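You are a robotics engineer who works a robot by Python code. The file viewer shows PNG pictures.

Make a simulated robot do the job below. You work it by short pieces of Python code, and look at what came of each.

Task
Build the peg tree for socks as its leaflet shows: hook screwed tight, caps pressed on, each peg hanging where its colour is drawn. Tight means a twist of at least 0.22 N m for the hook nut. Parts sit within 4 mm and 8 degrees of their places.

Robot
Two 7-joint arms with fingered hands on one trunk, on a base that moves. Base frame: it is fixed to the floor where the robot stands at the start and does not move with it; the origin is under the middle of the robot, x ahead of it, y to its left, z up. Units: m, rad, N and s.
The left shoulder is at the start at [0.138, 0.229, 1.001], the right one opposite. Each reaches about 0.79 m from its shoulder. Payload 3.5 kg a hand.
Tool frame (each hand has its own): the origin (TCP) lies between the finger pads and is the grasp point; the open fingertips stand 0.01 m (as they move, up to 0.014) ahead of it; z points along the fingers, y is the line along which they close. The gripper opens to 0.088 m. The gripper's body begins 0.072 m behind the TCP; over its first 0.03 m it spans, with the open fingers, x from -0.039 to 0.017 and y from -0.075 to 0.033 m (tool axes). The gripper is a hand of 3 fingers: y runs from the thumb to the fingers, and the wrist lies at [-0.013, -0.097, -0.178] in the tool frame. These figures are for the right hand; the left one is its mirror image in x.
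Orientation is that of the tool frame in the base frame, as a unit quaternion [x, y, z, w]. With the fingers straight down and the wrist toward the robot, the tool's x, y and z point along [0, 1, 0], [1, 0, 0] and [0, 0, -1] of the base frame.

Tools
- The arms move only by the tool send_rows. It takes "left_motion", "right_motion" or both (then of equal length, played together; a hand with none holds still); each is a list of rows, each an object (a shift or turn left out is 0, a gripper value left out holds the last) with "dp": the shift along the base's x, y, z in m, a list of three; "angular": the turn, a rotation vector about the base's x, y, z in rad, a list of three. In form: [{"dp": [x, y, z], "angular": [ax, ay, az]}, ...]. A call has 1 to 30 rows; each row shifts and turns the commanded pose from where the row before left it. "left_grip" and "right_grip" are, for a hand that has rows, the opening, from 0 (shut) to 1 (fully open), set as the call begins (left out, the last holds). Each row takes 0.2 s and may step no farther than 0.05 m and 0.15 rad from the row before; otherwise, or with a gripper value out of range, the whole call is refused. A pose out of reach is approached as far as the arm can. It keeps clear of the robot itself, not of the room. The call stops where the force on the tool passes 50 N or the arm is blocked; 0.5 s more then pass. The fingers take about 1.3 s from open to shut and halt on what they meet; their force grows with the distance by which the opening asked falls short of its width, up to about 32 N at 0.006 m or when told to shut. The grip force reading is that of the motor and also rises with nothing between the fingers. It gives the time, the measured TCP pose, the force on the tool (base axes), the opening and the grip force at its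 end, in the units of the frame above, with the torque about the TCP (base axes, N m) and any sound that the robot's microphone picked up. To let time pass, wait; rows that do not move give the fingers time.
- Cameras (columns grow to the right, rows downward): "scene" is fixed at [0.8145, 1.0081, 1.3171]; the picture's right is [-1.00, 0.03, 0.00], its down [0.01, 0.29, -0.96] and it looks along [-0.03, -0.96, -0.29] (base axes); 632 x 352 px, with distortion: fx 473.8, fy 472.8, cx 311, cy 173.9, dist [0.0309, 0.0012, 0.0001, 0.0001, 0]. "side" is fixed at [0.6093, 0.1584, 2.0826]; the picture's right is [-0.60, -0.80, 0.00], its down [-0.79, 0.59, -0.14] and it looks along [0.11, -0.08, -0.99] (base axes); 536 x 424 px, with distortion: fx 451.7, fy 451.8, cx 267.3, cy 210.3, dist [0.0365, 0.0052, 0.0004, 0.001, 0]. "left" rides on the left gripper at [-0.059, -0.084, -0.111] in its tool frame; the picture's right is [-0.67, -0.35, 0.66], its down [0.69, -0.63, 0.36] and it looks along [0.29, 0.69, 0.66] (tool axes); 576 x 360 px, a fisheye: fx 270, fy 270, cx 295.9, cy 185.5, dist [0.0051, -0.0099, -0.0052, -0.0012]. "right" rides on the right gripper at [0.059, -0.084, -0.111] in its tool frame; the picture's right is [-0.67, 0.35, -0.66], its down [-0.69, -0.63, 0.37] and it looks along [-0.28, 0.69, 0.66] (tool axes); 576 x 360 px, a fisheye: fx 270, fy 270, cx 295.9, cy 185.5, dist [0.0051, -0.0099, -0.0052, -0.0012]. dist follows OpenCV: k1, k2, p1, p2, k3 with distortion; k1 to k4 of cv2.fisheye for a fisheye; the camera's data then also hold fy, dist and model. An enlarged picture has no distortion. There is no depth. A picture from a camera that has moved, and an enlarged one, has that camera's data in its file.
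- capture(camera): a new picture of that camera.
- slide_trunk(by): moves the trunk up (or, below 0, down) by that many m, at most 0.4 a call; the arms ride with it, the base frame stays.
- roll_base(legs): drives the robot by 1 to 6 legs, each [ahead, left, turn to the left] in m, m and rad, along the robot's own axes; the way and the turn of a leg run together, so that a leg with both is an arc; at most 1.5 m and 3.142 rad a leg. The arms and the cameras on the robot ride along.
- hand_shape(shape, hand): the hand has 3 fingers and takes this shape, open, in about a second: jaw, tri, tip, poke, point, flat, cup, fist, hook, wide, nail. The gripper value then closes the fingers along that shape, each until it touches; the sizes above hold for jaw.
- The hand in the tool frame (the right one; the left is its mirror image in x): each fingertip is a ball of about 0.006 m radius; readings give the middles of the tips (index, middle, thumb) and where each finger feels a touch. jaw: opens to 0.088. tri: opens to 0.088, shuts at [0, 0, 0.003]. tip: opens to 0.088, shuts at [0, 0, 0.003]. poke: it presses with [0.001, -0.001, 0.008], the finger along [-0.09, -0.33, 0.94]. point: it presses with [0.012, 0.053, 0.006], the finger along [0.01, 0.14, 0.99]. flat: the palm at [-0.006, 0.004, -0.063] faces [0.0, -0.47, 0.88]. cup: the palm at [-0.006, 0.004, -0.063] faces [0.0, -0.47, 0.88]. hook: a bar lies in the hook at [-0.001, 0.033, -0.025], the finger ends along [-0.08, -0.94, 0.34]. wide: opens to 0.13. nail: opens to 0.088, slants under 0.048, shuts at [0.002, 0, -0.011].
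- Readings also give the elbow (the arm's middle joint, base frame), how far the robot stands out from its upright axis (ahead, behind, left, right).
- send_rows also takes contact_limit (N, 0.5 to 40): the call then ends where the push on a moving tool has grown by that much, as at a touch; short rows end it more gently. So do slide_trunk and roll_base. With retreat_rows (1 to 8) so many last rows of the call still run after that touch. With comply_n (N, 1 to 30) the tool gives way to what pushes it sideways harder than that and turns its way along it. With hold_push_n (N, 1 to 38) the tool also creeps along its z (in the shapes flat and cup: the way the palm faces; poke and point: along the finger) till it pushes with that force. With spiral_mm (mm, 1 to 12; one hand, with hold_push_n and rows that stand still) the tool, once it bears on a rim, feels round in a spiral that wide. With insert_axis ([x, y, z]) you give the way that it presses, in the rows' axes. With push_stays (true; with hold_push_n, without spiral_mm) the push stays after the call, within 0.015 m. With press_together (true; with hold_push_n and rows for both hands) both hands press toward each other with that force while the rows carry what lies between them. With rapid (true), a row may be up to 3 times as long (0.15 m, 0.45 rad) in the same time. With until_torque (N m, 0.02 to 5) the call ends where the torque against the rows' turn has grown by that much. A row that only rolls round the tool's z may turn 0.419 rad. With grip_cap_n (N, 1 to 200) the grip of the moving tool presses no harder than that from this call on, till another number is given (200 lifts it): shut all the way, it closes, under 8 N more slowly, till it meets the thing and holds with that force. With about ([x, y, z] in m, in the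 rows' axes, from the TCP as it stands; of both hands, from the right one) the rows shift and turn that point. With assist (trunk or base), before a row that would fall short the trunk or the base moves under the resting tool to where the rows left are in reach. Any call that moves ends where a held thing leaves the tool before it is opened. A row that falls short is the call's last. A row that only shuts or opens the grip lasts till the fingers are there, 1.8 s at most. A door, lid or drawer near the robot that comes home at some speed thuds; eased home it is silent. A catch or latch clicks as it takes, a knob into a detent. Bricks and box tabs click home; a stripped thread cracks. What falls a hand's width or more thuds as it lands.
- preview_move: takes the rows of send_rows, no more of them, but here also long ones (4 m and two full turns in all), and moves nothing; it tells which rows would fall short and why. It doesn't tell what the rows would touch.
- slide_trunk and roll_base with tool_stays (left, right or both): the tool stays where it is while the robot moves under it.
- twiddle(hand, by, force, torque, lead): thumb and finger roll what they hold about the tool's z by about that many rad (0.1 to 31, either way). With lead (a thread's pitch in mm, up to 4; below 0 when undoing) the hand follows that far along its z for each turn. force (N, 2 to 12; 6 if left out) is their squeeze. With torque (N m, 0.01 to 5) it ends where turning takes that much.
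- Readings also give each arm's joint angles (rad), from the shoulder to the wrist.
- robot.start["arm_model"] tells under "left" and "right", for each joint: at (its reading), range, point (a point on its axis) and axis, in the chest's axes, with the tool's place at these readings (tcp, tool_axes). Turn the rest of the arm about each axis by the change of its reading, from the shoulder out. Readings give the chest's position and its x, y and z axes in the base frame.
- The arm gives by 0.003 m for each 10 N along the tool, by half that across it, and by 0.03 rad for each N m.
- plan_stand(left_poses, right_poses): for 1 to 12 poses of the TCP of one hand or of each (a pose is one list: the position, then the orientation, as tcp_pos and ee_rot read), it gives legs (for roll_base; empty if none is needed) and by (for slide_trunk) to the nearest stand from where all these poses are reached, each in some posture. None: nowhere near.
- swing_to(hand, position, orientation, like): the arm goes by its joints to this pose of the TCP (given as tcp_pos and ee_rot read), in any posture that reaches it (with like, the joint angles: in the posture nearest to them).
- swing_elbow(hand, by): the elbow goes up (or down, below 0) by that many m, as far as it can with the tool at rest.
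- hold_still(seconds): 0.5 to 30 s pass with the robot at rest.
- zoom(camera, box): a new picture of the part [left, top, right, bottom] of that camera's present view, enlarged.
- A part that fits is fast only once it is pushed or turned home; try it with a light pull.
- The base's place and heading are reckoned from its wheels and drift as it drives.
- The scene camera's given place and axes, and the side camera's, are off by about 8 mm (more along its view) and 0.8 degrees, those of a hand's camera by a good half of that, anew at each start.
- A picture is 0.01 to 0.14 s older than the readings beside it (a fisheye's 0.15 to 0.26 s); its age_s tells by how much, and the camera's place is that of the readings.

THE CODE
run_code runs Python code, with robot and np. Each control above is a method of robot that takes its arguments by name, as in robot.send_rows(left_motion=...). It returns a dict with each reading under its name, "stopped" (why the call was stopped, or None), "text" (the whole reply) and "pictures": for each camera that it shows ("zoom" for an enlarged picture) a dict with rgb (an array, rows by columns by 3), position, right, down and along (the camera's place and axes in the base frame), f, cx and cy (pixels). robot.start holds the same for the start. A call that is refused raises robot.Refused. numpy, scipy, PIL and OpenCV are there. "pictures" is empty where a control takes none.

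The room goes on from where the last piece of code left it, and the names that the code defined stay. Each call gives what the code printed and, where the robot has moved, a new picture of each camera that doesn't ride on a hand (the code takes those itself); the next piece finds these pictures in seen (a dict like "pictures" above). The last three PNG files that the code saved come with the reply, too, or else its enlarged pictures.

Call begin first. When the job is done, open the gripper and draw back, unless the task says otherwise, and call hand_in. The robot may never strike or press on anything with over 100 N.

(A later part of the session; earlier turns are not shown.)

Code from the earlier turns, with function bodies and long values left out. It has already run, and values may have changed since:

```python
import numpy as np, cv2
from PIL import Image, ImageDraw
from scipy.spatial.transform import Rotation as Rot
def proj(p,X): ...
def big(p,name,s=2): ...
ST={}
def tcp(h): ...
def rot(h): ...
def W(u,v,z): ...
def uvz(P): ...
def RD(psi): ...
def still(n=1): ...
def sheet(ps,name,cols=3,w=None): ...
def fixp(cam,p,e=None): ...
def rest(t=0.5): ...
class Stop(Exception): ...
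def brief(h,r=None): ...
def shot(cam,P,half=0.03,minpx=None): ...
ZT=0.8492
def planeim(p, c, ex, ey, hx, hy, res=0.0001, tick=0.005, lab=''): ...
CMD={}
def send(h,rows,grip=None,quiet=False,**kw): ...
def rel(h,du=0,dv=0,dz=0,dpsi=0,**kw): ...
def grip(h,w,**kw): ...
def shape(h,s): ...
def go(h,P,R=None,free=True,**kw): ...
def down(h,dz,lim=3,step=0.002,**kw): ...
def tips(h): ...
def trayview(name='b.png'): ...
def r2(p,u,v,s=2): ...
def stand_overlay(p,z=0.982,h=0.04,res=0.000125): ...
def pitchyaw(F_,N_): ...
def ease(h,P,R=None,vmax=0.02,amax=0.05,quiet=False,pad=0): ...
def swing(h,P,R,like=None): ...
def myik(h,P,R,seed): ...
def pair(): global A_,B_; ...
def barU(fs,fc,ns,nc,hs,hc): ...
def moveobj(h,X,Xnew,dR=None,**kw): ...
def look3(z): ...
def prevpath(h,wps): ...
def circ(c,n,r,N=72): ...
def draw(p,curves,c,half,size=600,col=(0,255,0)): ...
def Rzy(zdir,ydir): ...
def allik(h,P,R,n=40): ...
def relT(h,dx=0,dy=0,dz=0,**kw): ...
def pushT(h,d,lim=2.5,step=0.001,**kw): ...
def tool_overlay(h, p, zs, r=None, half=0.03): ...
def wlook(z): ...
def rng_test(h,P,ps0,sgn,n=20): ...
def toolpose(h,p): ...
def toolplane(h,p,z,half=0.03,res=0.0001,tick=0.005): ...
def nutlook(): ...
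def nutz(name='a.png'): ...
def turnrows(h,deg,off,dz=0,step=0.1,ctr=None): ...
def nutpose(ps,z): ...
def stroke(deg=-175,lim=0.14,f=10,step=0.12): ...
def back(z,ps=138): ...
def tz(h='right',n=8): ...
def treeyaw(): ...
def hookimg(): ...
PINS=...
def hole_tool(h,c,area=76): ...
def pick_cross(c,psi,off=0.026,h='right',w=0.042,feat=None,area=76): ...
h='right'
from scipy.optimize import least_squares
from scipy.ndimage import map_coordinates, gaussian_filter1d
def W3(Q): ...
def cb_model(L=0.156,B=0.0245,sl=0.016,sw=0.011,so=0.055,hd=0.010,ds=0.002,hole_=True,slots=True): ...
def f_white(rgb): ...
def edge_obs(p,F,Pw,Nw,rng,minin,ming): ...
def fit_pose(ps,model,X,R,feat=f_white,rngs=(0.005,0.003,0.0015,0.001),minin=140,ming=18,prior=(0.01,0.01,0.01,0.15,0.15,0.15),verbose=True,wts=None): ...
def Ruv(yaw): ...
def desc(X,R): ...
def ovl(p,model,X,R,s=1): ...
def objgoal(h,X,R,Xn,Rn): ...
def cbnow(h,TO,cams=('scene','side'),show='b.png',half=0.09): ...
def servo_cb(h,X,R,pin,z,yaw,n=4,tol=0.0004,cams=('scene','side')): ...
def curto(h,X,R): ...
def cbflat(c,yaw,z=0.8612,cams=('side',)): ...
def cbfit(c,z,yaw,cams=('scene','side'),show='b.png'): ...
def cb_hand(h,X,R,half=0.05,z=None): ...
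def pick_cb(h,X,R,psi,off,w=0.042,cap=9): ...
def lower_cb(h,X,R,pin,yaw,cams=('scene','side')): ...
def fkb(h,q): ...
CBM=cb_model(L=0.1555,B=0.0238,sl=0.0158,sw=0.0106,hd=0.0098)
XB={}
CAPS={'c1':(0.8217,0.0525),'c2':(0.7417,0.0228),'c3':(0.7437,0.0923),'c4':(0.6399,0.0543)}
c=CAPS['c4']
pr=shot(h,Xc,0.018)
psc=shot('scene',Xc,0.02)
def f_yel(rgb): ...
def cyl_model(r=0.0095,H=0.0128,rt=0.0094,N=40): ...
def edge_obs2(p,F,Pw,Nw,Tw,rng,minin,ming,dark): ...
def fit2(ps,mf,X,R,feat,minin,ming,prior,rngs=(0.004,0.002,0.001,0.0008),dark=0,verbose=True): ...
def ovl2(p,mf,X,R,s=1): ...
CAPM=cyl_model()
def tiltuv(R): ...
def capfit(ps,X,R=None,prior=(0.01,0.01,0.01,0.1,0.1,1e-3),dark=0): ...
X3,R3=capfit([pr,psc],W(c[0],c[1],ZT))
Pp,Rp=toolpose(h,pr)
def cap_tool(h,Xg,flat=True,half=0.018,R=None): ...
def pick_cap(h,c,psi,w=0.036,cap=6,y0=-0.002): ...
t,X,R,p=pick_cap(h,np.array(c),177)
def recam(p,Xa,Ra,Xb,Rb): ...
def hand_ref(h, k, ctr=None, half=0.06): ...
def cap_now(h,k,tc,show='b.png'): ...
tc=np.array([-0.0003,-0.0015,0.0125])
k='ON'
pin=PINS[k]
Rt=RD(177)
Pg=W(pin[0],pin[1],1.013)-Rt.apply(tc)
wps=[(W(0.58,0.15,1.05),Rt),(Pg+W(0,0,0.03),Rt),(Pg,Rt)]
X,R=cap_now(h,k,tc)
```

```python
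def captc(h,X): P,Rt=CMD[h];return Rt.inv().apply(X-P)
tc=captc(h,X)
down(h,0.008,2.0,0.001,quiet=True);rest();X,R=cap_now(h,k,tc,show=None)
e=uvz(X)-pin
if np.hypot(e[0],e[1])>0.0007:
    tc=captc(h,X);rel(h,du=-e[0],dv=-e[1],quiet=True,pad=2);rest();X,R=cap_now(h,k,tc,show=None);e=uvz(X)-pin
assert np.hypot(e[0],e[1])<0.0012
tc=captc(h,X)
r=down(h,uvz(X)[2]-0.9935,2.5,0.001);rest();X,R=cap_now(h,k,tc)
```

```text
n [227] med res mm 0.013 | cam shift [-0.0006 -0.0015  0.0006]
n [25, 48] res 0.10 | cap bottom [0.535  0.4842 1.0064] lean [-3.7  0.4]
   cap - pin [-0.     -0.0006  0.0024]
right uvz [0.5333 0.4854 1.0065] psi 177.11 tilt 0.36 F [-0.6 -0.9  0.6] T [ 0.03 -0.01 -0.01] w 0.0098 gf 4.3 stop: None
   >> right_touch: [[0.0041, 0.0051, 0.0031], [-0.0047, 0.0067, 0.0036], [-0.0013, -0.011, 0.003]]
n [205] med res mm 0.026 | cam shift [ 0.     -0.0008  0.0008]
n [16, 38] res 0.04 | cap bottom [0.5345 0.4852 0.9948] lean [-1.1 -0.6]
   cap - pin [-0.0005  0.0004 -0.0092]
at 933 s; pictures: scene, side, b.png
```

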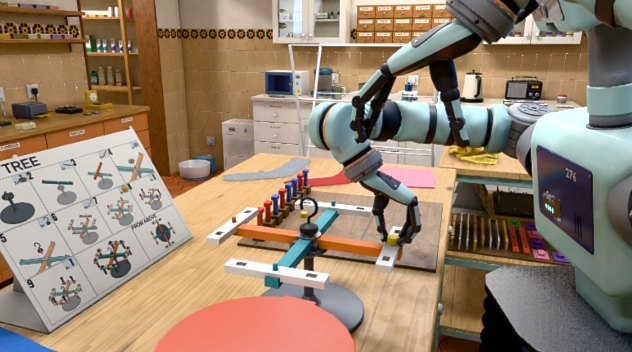

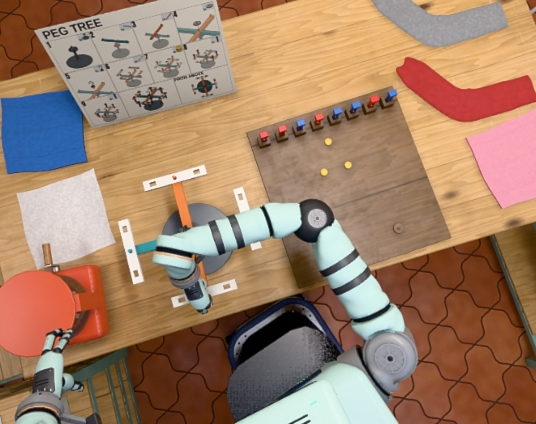

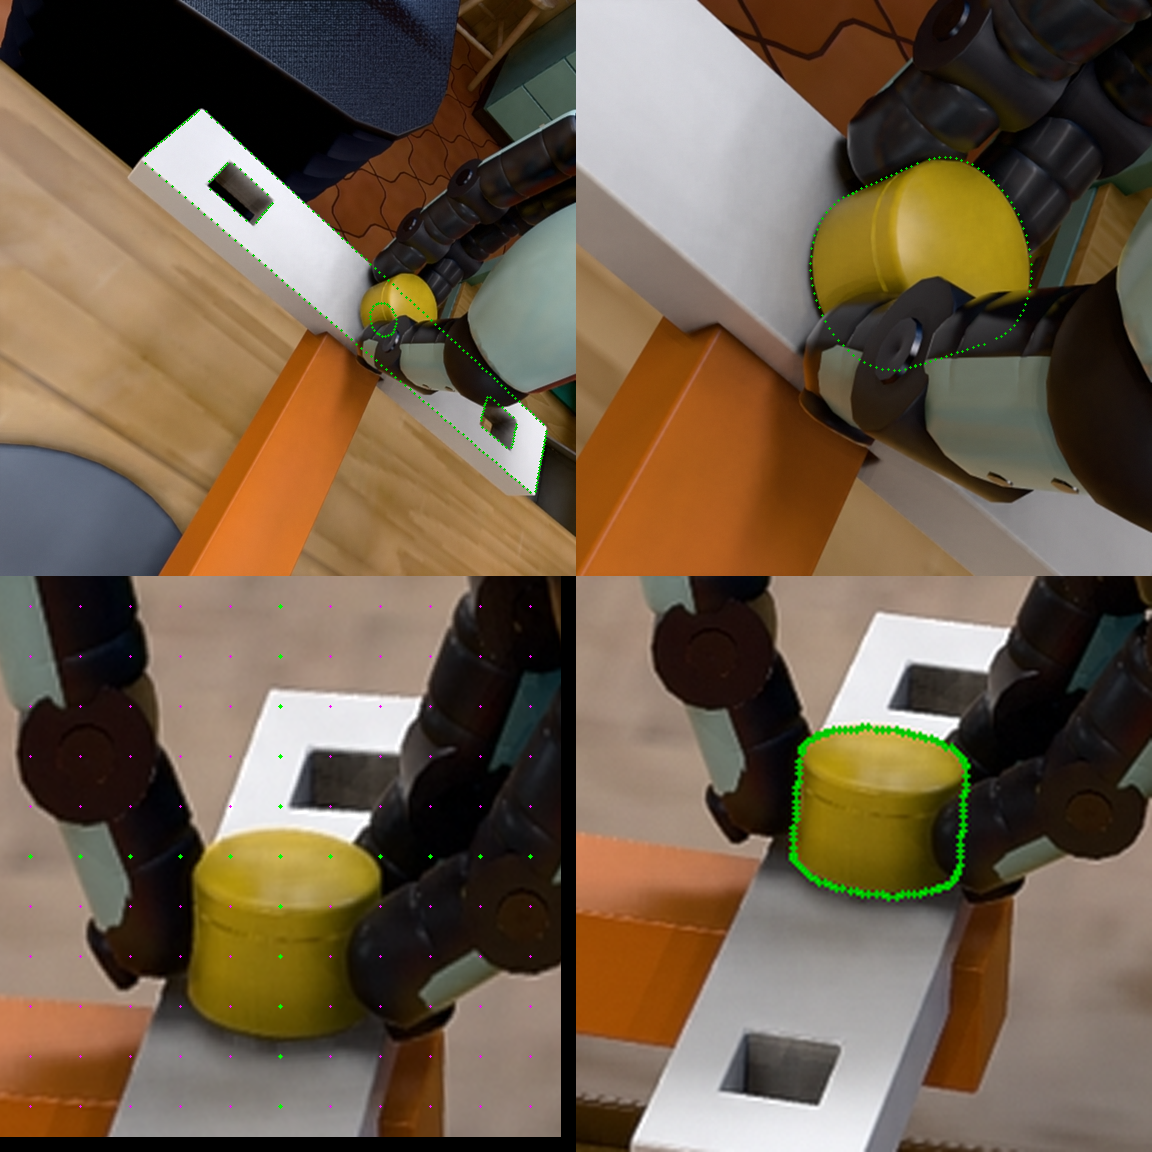

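```python
def snd(r): return [l for l in r['text'].split('\n') if any(w in l.lower() for w in('sound','click','heard','thud','snap','crack'))]
for i in range(3):
    r=down(h,0.001,5,0.0005,pad=2);print(snd(r),r.get('right_mean force'))
    if r['stopped']: break
rest();X,R=cap_now(h,k,captc(h,X))
print(r['text'])
```

```text
right uvz [0.5326 0.4848 1.005 ] psi 177.11 tilt 0.26 F [ 0.3 -0.2  3.6] T [-0.02  0.02  0.01] w 0.01 gf 6.5 stop: None
   >> right_touch: [[0.0042, 0.0047, 0.0039], [-0.0056, 0.0074, 0.0026], [-0.0006, -0.0109, 0.0016]]
[] None
right uvz [0.5327 0.4849 1.0048] psi 177.11 tilt 0.26 F [0.  0.9 4.3] T [-0.01 -0.03 -0.01] w 0.0101 gf 6.1 stop: None
   >> right_touch: [[0.0041, 0.005, 0.0042], [-0.0042, 0.0075, 0.003], [-0.0009, -0.0104, 0.0024]]
[] None
right uvz [0.5332 0.4849 1.0045] psi 177.11 tilt 0.26 F [0.  0.6 6.4] T [ 0.01 -0.01 -0.03] w 0.0109 gf 5.9 stop: None
   >> right_touch: [[0.0044, 0.0057, 0.0049], [-0.0062, 0.006, 0.0028], [-0.0006, -0.0109, 0.0017]]
[] None
n [206] med res mm 0.010 | cam shift [-0.0006 -0.0021 -0.0003]
n [19, 35] res 0.08 | cap bottom [0.5345 0.4851 0.9944] lean [ 0.1 -2. ]
   cap - pin [-0.0005  0.0003 -0.0096]
clock: 935.2
left_tcp_pos: [0.6989, 0.5257, 1.2197]
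left_ee_rot: [0.811, 0.586, 0.003, 0.002]
left_force: [-0.3, -0.5, 0.5]
left_ft_torque: [-0.02, 0.01, -0.01]
left_grip_width: 0.0863
left_gripper_force: 0.0
left_shape: tri
left_fingertips: [[-0.0067, 0.0488, 0.0011], [0.0066, 0.0497, 0.0028], [0.0004, -0.0515, 0.0011]]
left_joint angles: [2.154, 1.738, -1.171, 2.028, 2.44, -1.805, 1.183]
left_elbow: [0.4562, 0.7622, 1.2616]
right_tcp_pos: [0.6585, 0.2929, 1.0045]
right_ee_rot: [-0.565, 0.825, -0.002, -0.001]
right_force: [0.2, 0.6, 6.4]
right_ft_torque: [0.01, -0.01, -0.03]
right_grip_width: 0.0109
right_gripper_force: 5.9
right_shape: tri
right_fingertips: [[0.0071, 0.0067, 0.004], [-0.0072, 0.0108, 0.0031], [-0.001, -0.0153, 0.0024]]
right_touch: [[0.0044, 0.0057, 0.0049], [-0.0062, 0.006, 0.0028], [-0.0006, -0.0109, 0.0017]]
right_joint angles: [1.756, 0.501, -1.18, 1.464, -1.534, 1.983, 1.033]
right_elbow: [0.6369, 0.0051, 1.1523]
right joints allow a turn about the tool's z of: [1.745, -4.712]
trunk travel left (down, up): [-0.198, 0.256]
robot x, y, heading: [0.2662, 0.28, -0.071]
stands out: [0.541, 0.253, 0.571, 0.314]
chest position: [0.2929, 0.2792, 1.1185]
chest axes: [[0.9818, -0.069, -0.1769], [0.0699, 0.9976, -0.0012], [0.1765, -0.0111, 0.9842]]
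at 936 s; pictures: scene, side, b.png
```

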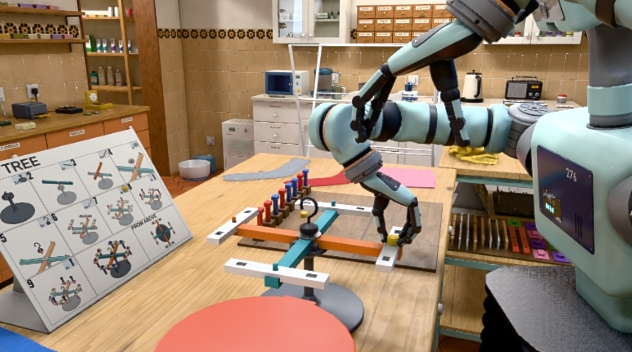

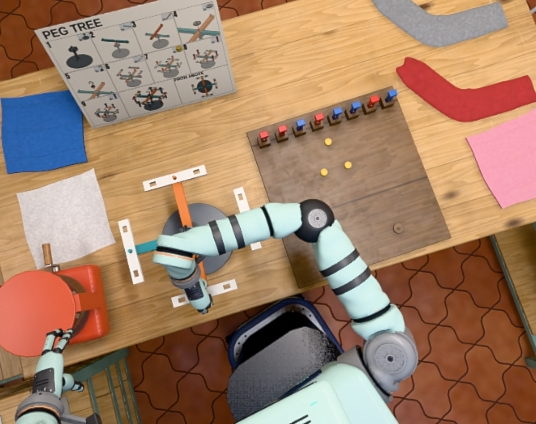

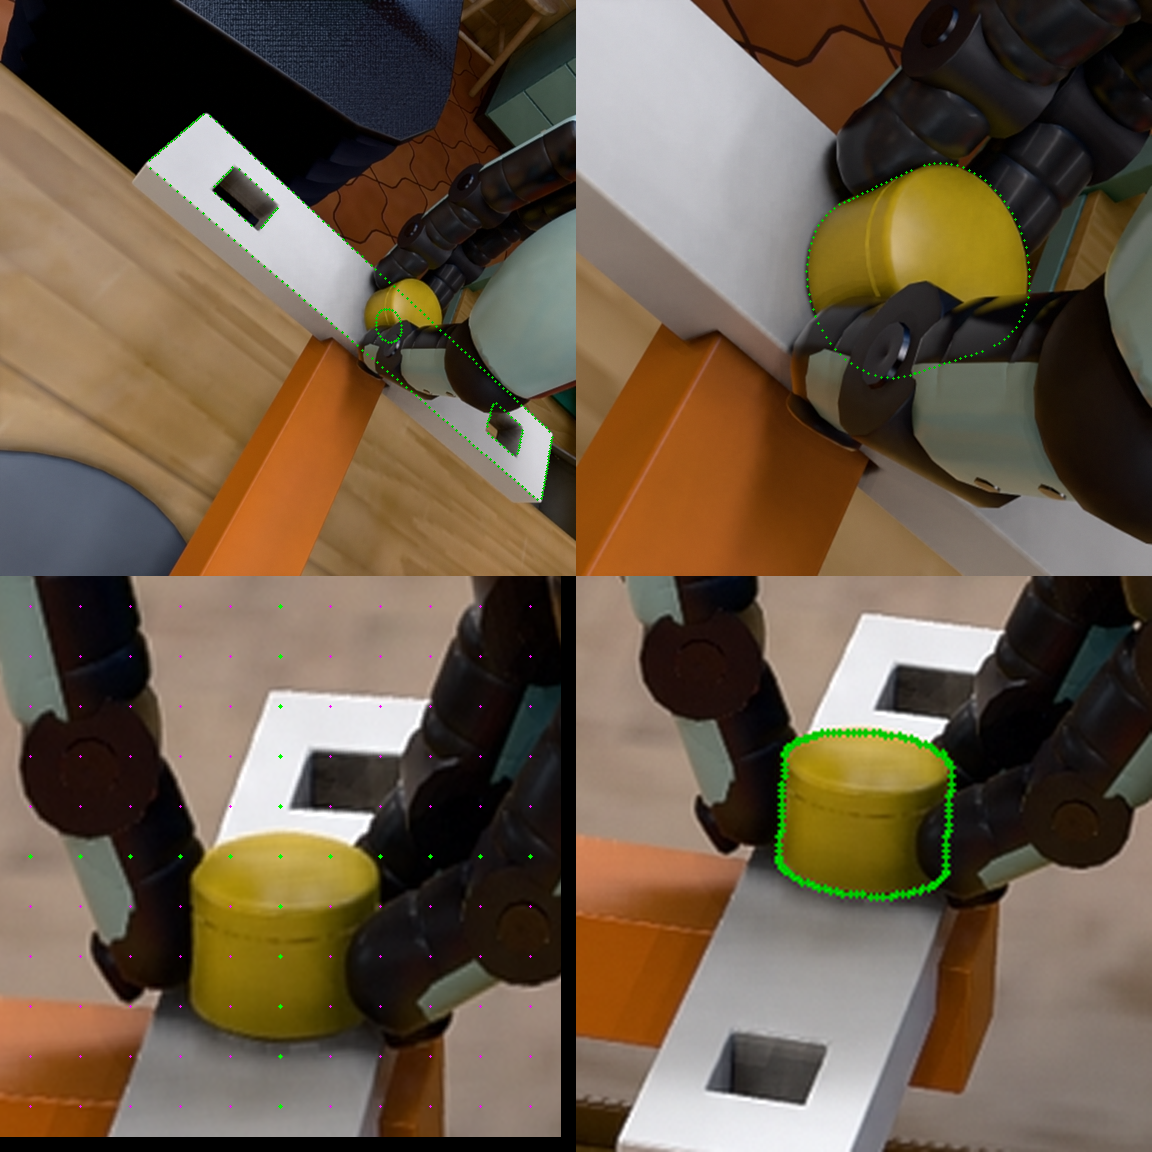

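```python
Xs=X.copy()
for i in range(7):
    r=rel(h,dz=0.001,quiet=True,pad=3);F=np.array(ST['right_force']);print(np.round(uvz(tcp(h)),4),F,snd(r))
    if F[2]<-2.2: break
rest();X,R=cap_now(h,k,captc(h,Xs+W(0,0,0.0015)))
```

```text
[0.5333 0.4849 1.0047] [0.  0.  4.8] []
[0.5334 0.4849 1.0049] [ 0.5 -0.3  2.3] []
[0.5336 0.4851 1.005 ] [-0.9 -0.3  2. ] []
[0.5328 0.4837 1.0068] [ 0.  -0.5  0.1] []
[0.5325 0.485  1.0069] [-0.5 -1.  -0.1] []
[0.5318 0.4847 1.0085] [-0.1  0.5  0.5] []
[0.5337 0.4854 1.0098] [ 0.4 -0.4  0.1] []
n [207] med res mm 0.016 | cam shift [-0.0001 -0.0024 -0.0014]
n [11, 32] res 0.10 | cap bottom [0.5349 0.4854 0.9984] lean [-1.  -1.9]
   cap - pin [-0.0001  0.0006 -0.0056]
at 943 s; pictures: scene, side, b.png
```

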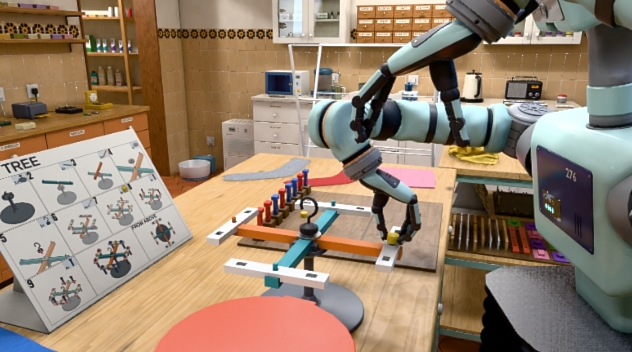

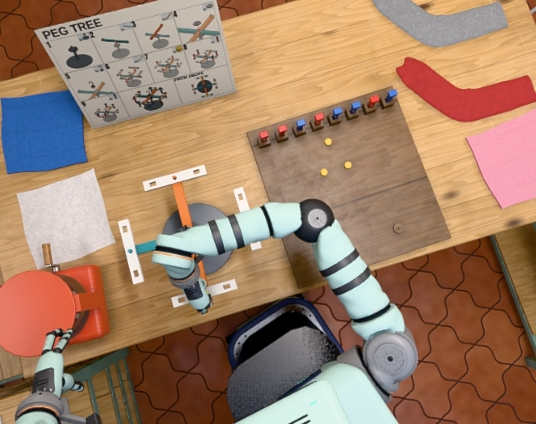

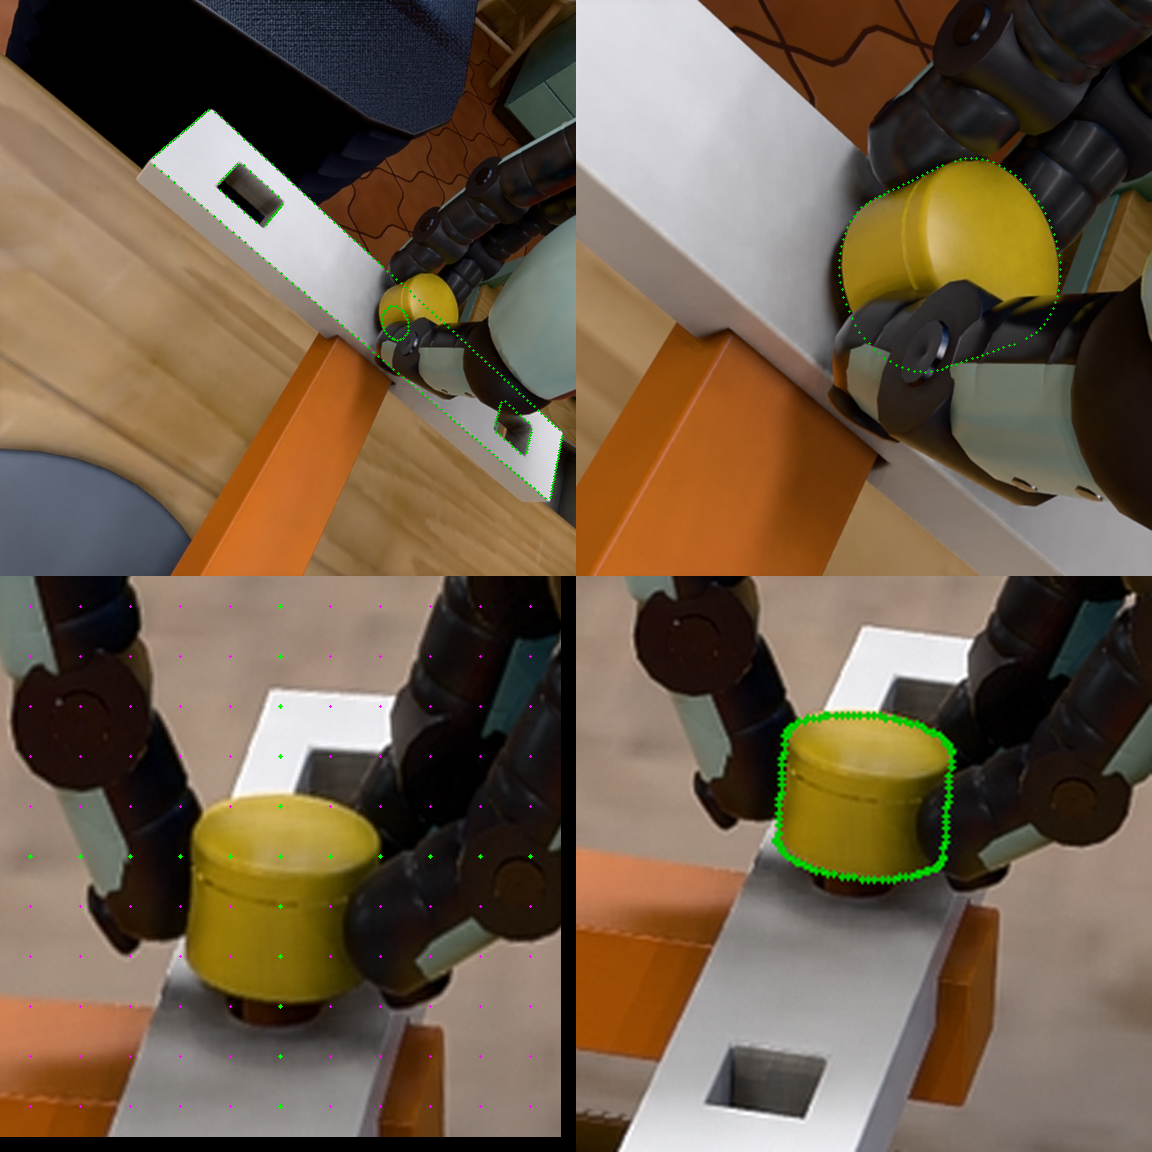

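```python
down(h,0.0045,2.5,0.001);grip(h,0.036,quiet=True);rest()
rel(h,dz=0.035,step=0.008,quiet=True)
shape(h,'poke');rest();tips(h)
r=send(h,still(2));print(r['right_fingertips'],r['right_grip_width'])
big(fixp('right',robot.capture(camera='right')['pictures']['right']),'a.png');big(shot('scene',W(*pin)+W(0,0,0.03),0.06),'b.png')
```

```text
right uvz [0.5331 0.4844 1.0048] psi 177.11 tilt 0.26 F [ 0.2 -0.5  1.2] T [-0.01  0.02  0.  ] w 0.0111 gf 5.7 stop: None
   >> right_touch: [[0.0043, 0.0037, 0.0029], [-0.0045, 0.0062, 0.0034], [0.0002, -0.0101, 0.0016]]
   tips [[0.0019, -0.0007, 0.002], [-0.0082, -0.0035, -0.039], [0.0061, -0.0017, -0.035]] touch None w 0.0 gf 0.0
right uvz [0.5329 0.4855 1.0389] psi 177.02 tilt 0.26 F [ 1.   0.6 -0.1] T [-0.03 -0.02  0.01] w 0.0 gf 0.0 stop: None
   >> left_mean force: [-0.33, -0.2, -0.02] | right_mean force: [0.09, -0.31, -0.03]
[[0.0019, -0.0007, 0.002], [-0.0082, -0.0035, -0.039], [0.0061, -0.0026, -0.0355]] 0.0
at 950 s; pictures: scene, side, a.png, b.png
```

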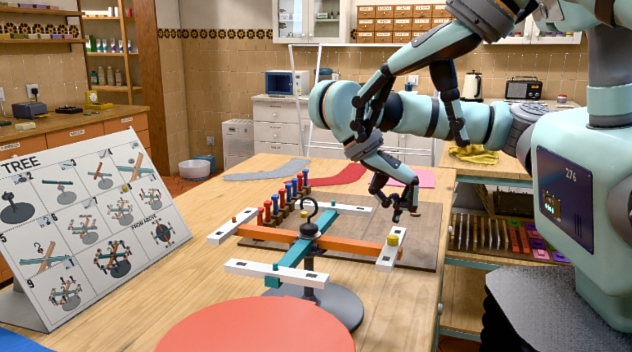

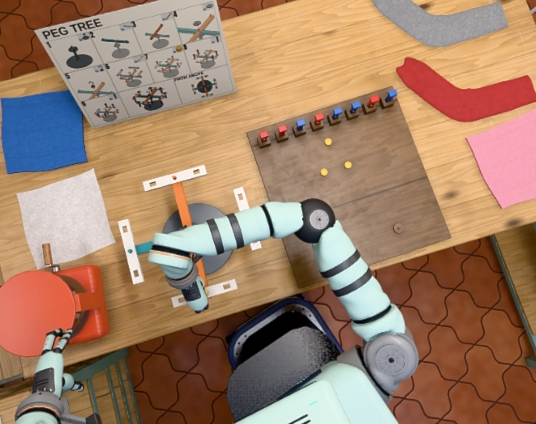

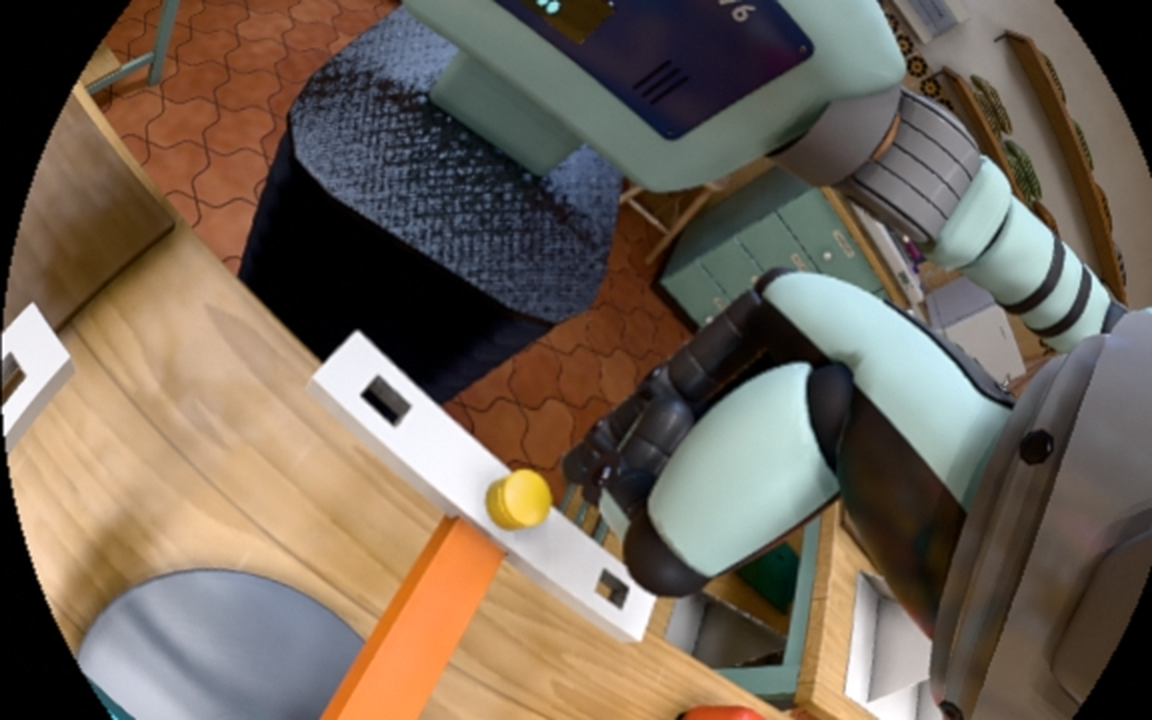

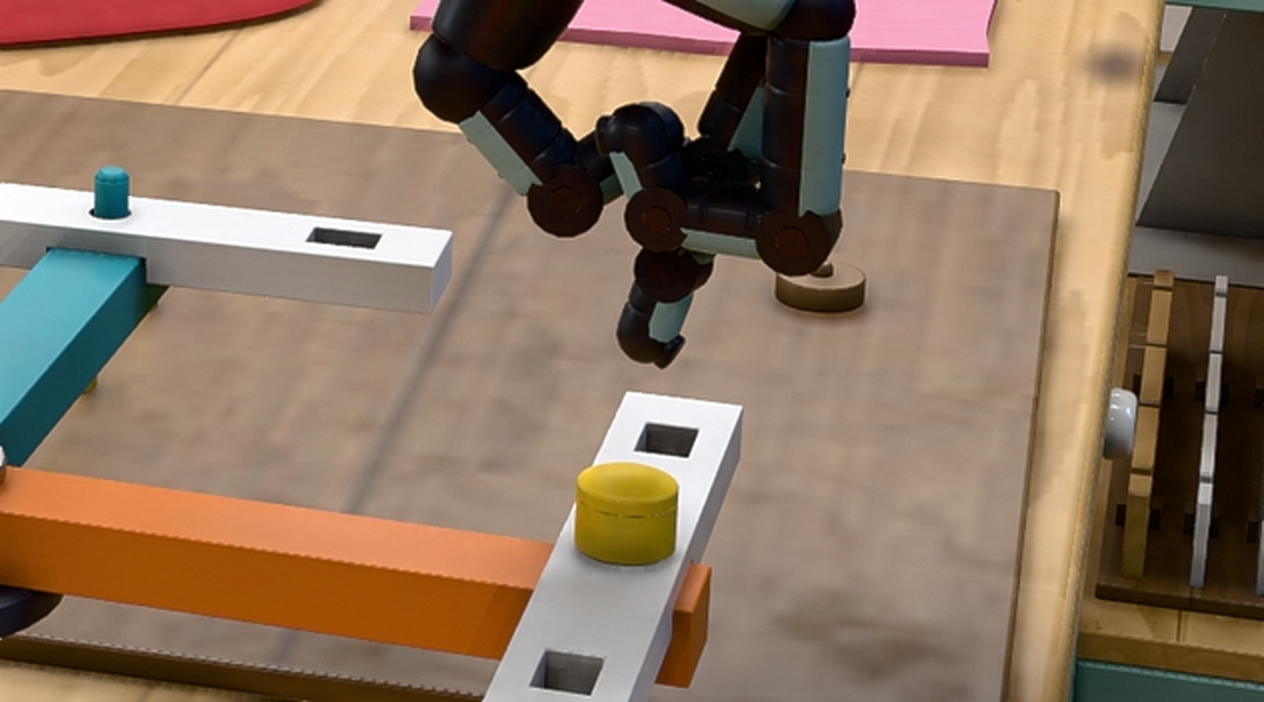

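```python
rel(h,du=0.004,dv=0.0012,dz=-0.012,step=0.005,quiet=True)
r=down(h,0.016,2.0,0.001);rest()
big(shot('scene',W(*pin)+W(0,0,0.01),0.03),'b.png',1)
def zof(k):
    p=shot('scene',XB[k][0],0.09);X,R=fit_pose([p],CBM,*XB[k],prior=(0.01,1e-4,0.01,0.05,0.05,1e-3),rngs=(0.004,0.002,0.001),verbose=False);return np.round((uvz(X)-uvz(XB[k][0]))*1000,2)
print('ref',zof('OF'))
def press(h,fmax,opp,step=0.001,n=16):
    z0=zof(opp)[2]
    for i in range(n):
        r=rel(h,dz=-step,quiet=True,pad=3);F=np.array(ST['right_mean force' if h=='right' else 'left_mean force']);dz=zof(opp)[2]-z0
        print(np.round(uvz(tcp(h)),4),np.round(uvz(F),1),'far end dz %.2f'%dz,snd(r))
        if F[2]>fmax or dz>0.7 or snd(r): break
press(h,12,'OF')
big(shot('scene',W(*pin)+W(0,0,0.01),0.03),'c.png',1)
```

```text
right uvz [0.5372 0.4859 1.0195] psi 177.02 tilt 0.26 F [-0.8 -0.3  2.8] T [ 0.04 -0.01  0.02] w 0.0 gf 0.2 stop: stopped in row 11 (right hand): the force on the tool changed by as much as was asked; the commanded pose now lies on the row's line, as far along as the tool got
   >> right_touch: [[0.0042, 0.0025, 0.0093], -, -] | stopped in row 11 (right hand): the force on the tool changed by as much as was asked; the commanded pose now lies on the row's line, as far along as the tool got
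ref [ 0.2   0.06 -0.08]
[0.5371 0.486  1.0194] [-0.1 -0.1  3.9] far end dz 0.04 []
[0.5358 0.4863 1.019 ] [-0.8  0.3  6. ] far end dz 0.05 []
[0.537  0.4859 1.016 ] [-1.7 -0.2  4.6] far end dz 0.02 ['heard: snap']
at 957 s; pictures: scene, side, b.png, c.png
```

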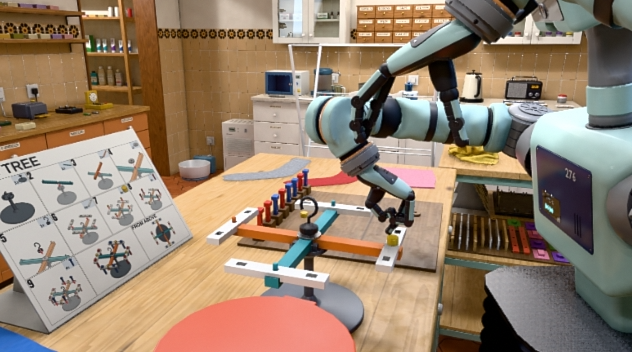

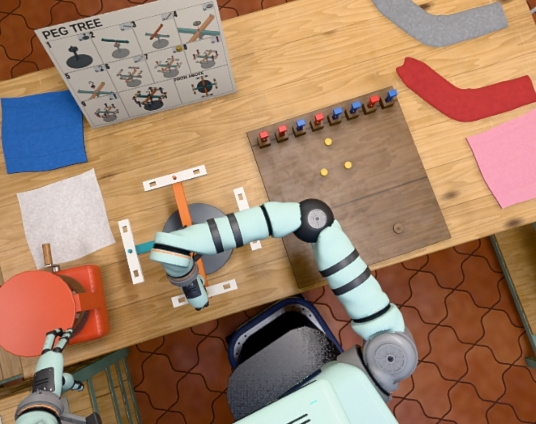

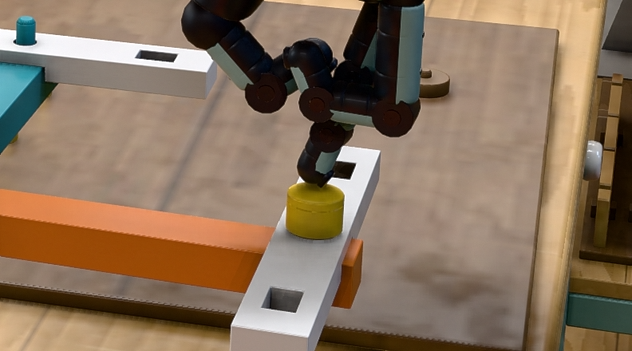

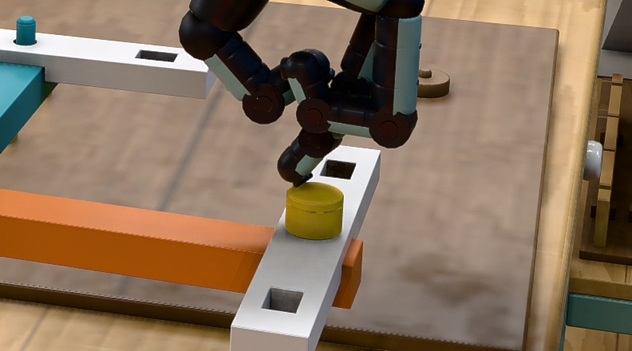

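```python
rel(h,dz=0.03,step=0.006,quiet=True);shape(h,'tri');grip(h,0.036,quiet=True);rest()
Xc,Rc=capfit([shot('scene',W(*pin),0.02),shot(h,W(*pin),0.02)],W(pin[0],pin[1],0.9943))
Rt=RD(177);Pg=W(pin[0],pin[1],0.9943)-Rt.apply([0,-0.002,0.0122])
go(h,Pg+W(0,0,0.02),Rt,quiet=True,step=0.01);rest();t,X,R,p=cap_tool(h,W(pin[0],pin[1],0.9943))
relT(h,dx=t[0],dy=t[1]+0.002,quiet=True,pad=1);down(h,0.02,2.0,0.002);rest()
send(h,still(1),grip=0,grip_cap_n=6,quiet=True);rest();tips(h)
def pulltest(h,n=7,lim=2.5):
    for i in range(n):
        r=rel(h,dz=0.001,quiet=True,pad=3);F=np.array(ST['right_mean force']);print(np.round(uvz(tcp(h)),4),np.round(uvz(F),1),snd(r))
        if F[2]<-lim: return True
    return False
print(pulltest(h,5))
X,R=cap_now(h,k,captc(h,W(pin[0],pin[1],0.9945)))
```

```text
n [95, 72] res 0.10 | cap bottom [0.5348 0.4857 0.9948] lean [ 1.8 -2.3]
n [69] res 0.05 | cap bottom [0.5354 0.4868 0.9935] lean [ 0. -0.]
   in tool [-0.0013 -0.0017  0.0344]
right uvz [0.5313 0.4879 1.0077] psi 176.95 tilt 0.26 F [-0.9  0.2 -0.2] T [-0.03  0.01 -0.01] w 0.0355 gf 0.1 stop: None
   tips [[0.0078, 0.0068, 0.004], [-0.0079, 0.0071, 0.0037], [0.0002, -0.017, 0.003]] touch [[0.0049, 0.0039, 0.0034], [-0.0048, 0.004, 0.0034], [-0.0004, -0.0127, 0.0023]] w 0.0078 gf 4.2
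[0.5311 0.4876 1.0077] [-1.5 -0.2  0.2] []
[0.5313 0.4879 1.0082] [-1.4  0.2 -1.5] []
[0.5329 0.4867 1.0092] [-1.6  0.1 -3.1] []
True
n [203] med res mm 0.011 | cam shift [-0.0006 -0.0023  0.0004]
n [21, 40] res 0.02 | cap bottom [0.5351 0.485  0.9946] lean [ 0.4 -1.7]
   cap - pin [ 0.0001  0.0002 -0.0094]
at 972 s; pictures: scene, side, b.png
```

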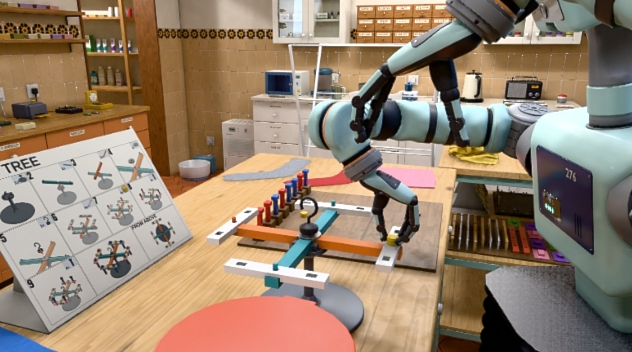

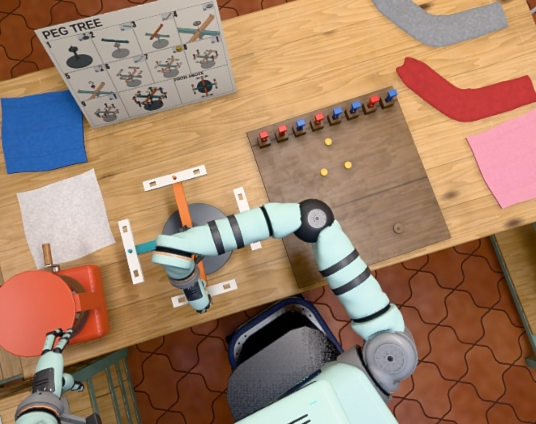

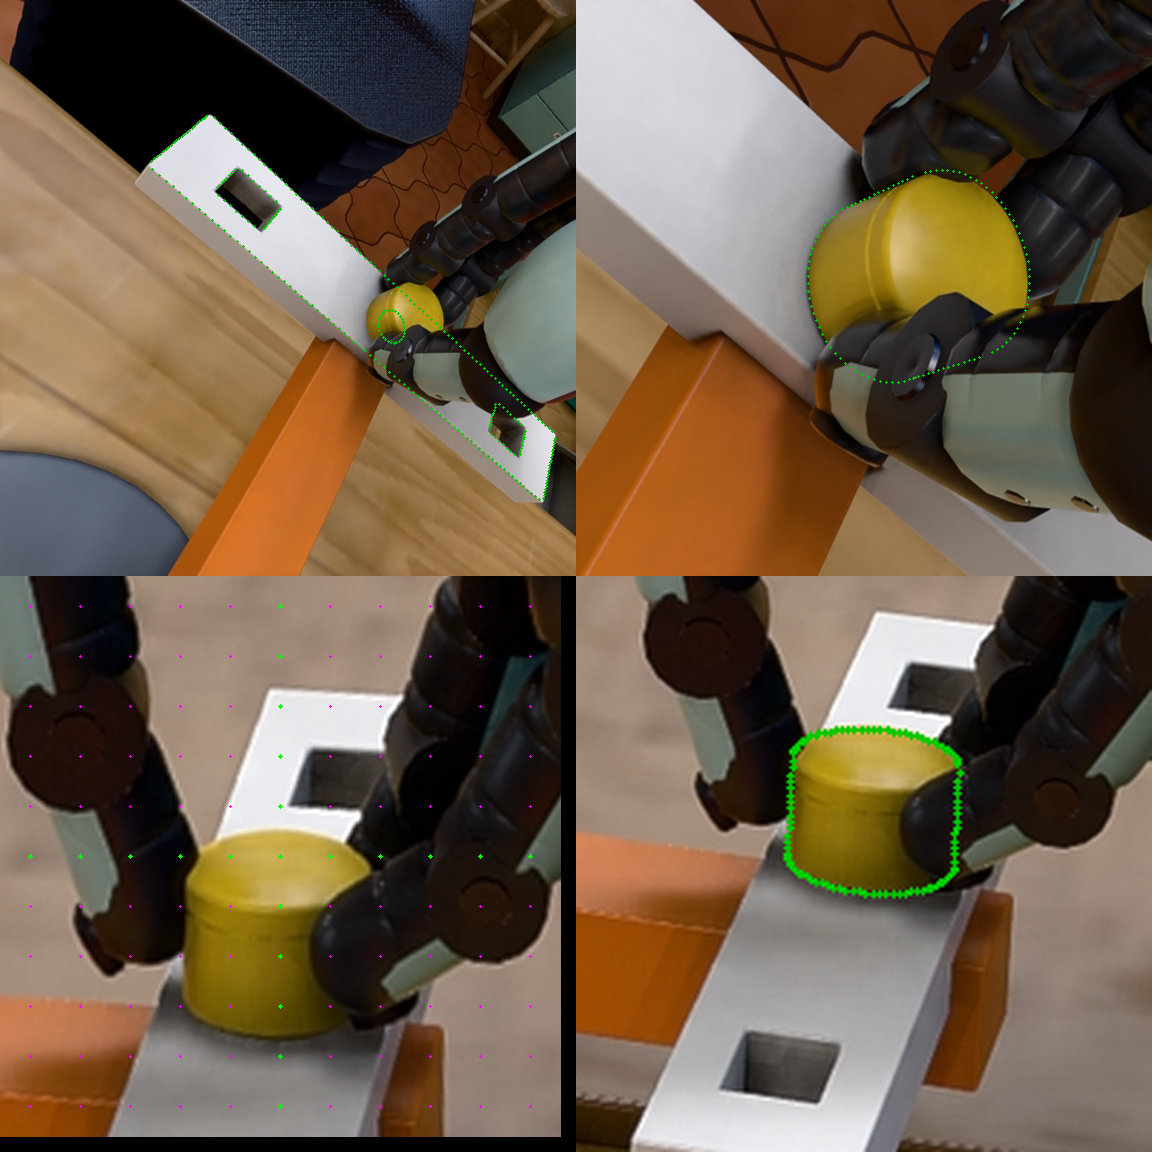

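```python
rel(h,dz=-0.002,quiet=True);grip(h,0.036,quiet=True);rest();rel(h,dz=0.03,step=0.008,quiet=True);rel(h,dz=0.03,quiet=True)
go(h,W(0.58,0.15,1.05),RD(177),quiet=True)
c=np.array(CAPS['c3'])
for ps_ in(177,160,140):
    print(ps_,str(prevpath(h,[(W(c[0],c[1],0.95),RD(ps_)),(W(c[0],c[1],0.857),RD(ps_)),(W(0.69,0.15,1.05),RD(177)),(W(0.672,0.334,1.05),RD(177)),(W(0.672,0.334,1.0),RD(177))]))[:250])
```

```text
177 every row is in reach
160 every row is in reach
140 every row is in reach
at 979 s; pictures: scene, side
```

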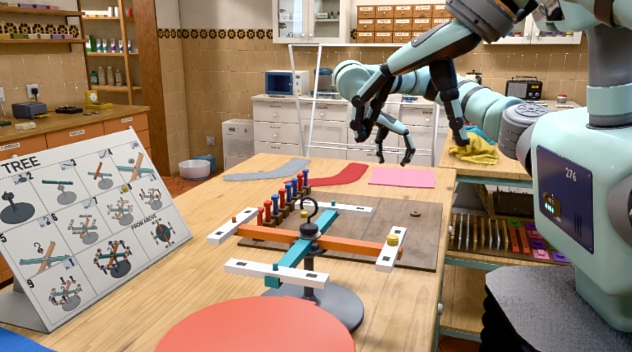

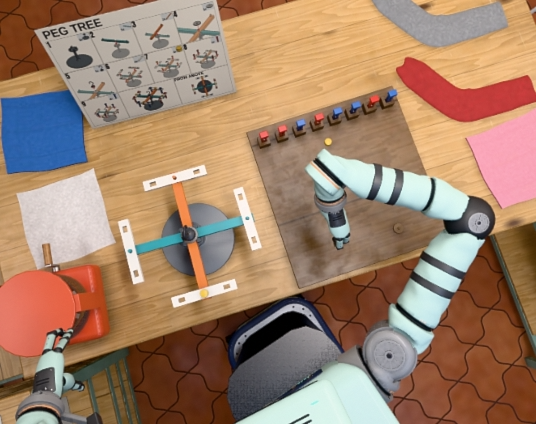

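```python
def pick_cap(h,c,psi,w=0.036,cap=6,y0=-0.002,up=0.002):
    Rt=RD(psi)
    if np.linalg.norm(uvz(CMD[h][0])[:2]-c)>0.005: go(h,W(c[0],c[1],0.95),Rt,quiet=True)
    go(h,W(c[0],c[1],0.885),Rt,step=0.02,grip=w/0.088,quiet=True);rest()
    t,X,R,p=cap_tool(h,W(c[0],c[1],ZT));ovl2(p,CAPM,X,R).save('a.png')
    if np.hypot(t[0],t[1])>0.006: raise Stop('moved')
    relT(h,dx=t[0],dy=t[1]-y0,dz=0.008,quiet=True,step=0.005)
    down(h,uvz(CMD[h][0])[2]-0.8595-up+0.001,2.0,0.001,quiet=True);rest();brief(h)
    if uvz(tcp(h))[2]>0.864: raise Stop('early contact')
    t,X,R,p=cap_tool(h,X);ovl2(p,CAPM,X,R).save('a.png')
    if np.hypot(t[0],t[1]-y0)>0.004: raise Stop('off centre')
    if np.hypot(t[0],t[1]-y0)>0.001: relT(h,dx=t[0]*0.8,dy=(t[1]-y0)*0.8,quiet=True,pad=2)
    send(h,still(1),grip=0,grip_cap_n=cap,quiet=True);rest();tips(h)
    P,Rt=CMD[h];ease(h,P+W(0,0,0.03),Rt,vmax=0.008,quiet=True);rest();tips(h)
    t,X,R,p=cap_tool(h,tcp(h)+rot(h).apply([0,y0,t[2]]),flat=False);ovl2(p,CAPM,X,R).save('a.png');return t,X,R,p
t,X,R,p=pick_cap(h,c,150,up=0.0025)
tc=np.array([t[0],t[1]-0.0005,t[2]-0.001]);k='TR';pin=PINS[k];Rt=RD(177)
Pg=W(pin[0],pin[1],1.013)-Rt.apply(tc)
wps=[(W(0.69,0.15,1.05),Rt),(Pg+W(0,0,0.03),Rt),(Pg,Rt)]
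for P,R_ in wps: ease(h,P,R_,vmax=0.035,quiet=True)
rest();X,R=cap_now(h,k,tc)
```

```text
n [102] res 0.02 | cap bottom [0.7431 0.0926 0.8484] lean [-0. -0.]
   in tool [-0.0007  0.0013  0.0384]
right uvz [0.7424 0.0944 0.8604] psi 149.88 tilt 0.16 F [-0.3  0.3  1.4] T [-0.    0.01 -0.01] w 0.0347 gf 0.0 stop: None
n [108] res 0.01 | cap bottom [0.7436 0.093  0.8486] lean [0. 0.]
   in tool [ 0.0005 -0.0021  0.0133]
   tips [[0.0076, 0.0132, 0.0035], [-0.0073, 0.011, 0.0031], [0.0004, -0.0118, 0.0023]] touch [[0.0051, 0.0103, 0.0029], [-0.0056, 0.0074, 0.0032], [0.0006, -0.008, 0.002]] w 0.0125 gf 5.6
   tips [[0.0076, 0.0132, 0.0035], [-0.0073, 0.011, 0.0031], [-0.0002, -0.0122, 0.0036]] touch [[0.0054, 0.0091, 0.0028], [-0.0054, 0.0077, 0.0032], [0.0011, -0.0081, 0.0026]] w 0.0123 gf 5.7
n [39] res 0.01 | cap bottom [0.7399 0.0958 0.8778] lean [-0.9 -0.5]
   in tool [0.0005 0.0021 0.0133]
n [132] med res mm 0.187 | cam shift [-0.0054  0.0041 -0.0103]
n [16, 42] res 0.13 | cap bottom [0.6719 0.3305 1.0117] lean [ -2.7 -11.2]
   cap - pin [-0.     -0.0031  0.0077]
at 1001 s; pictures: scene, side, a.png, b.png
```

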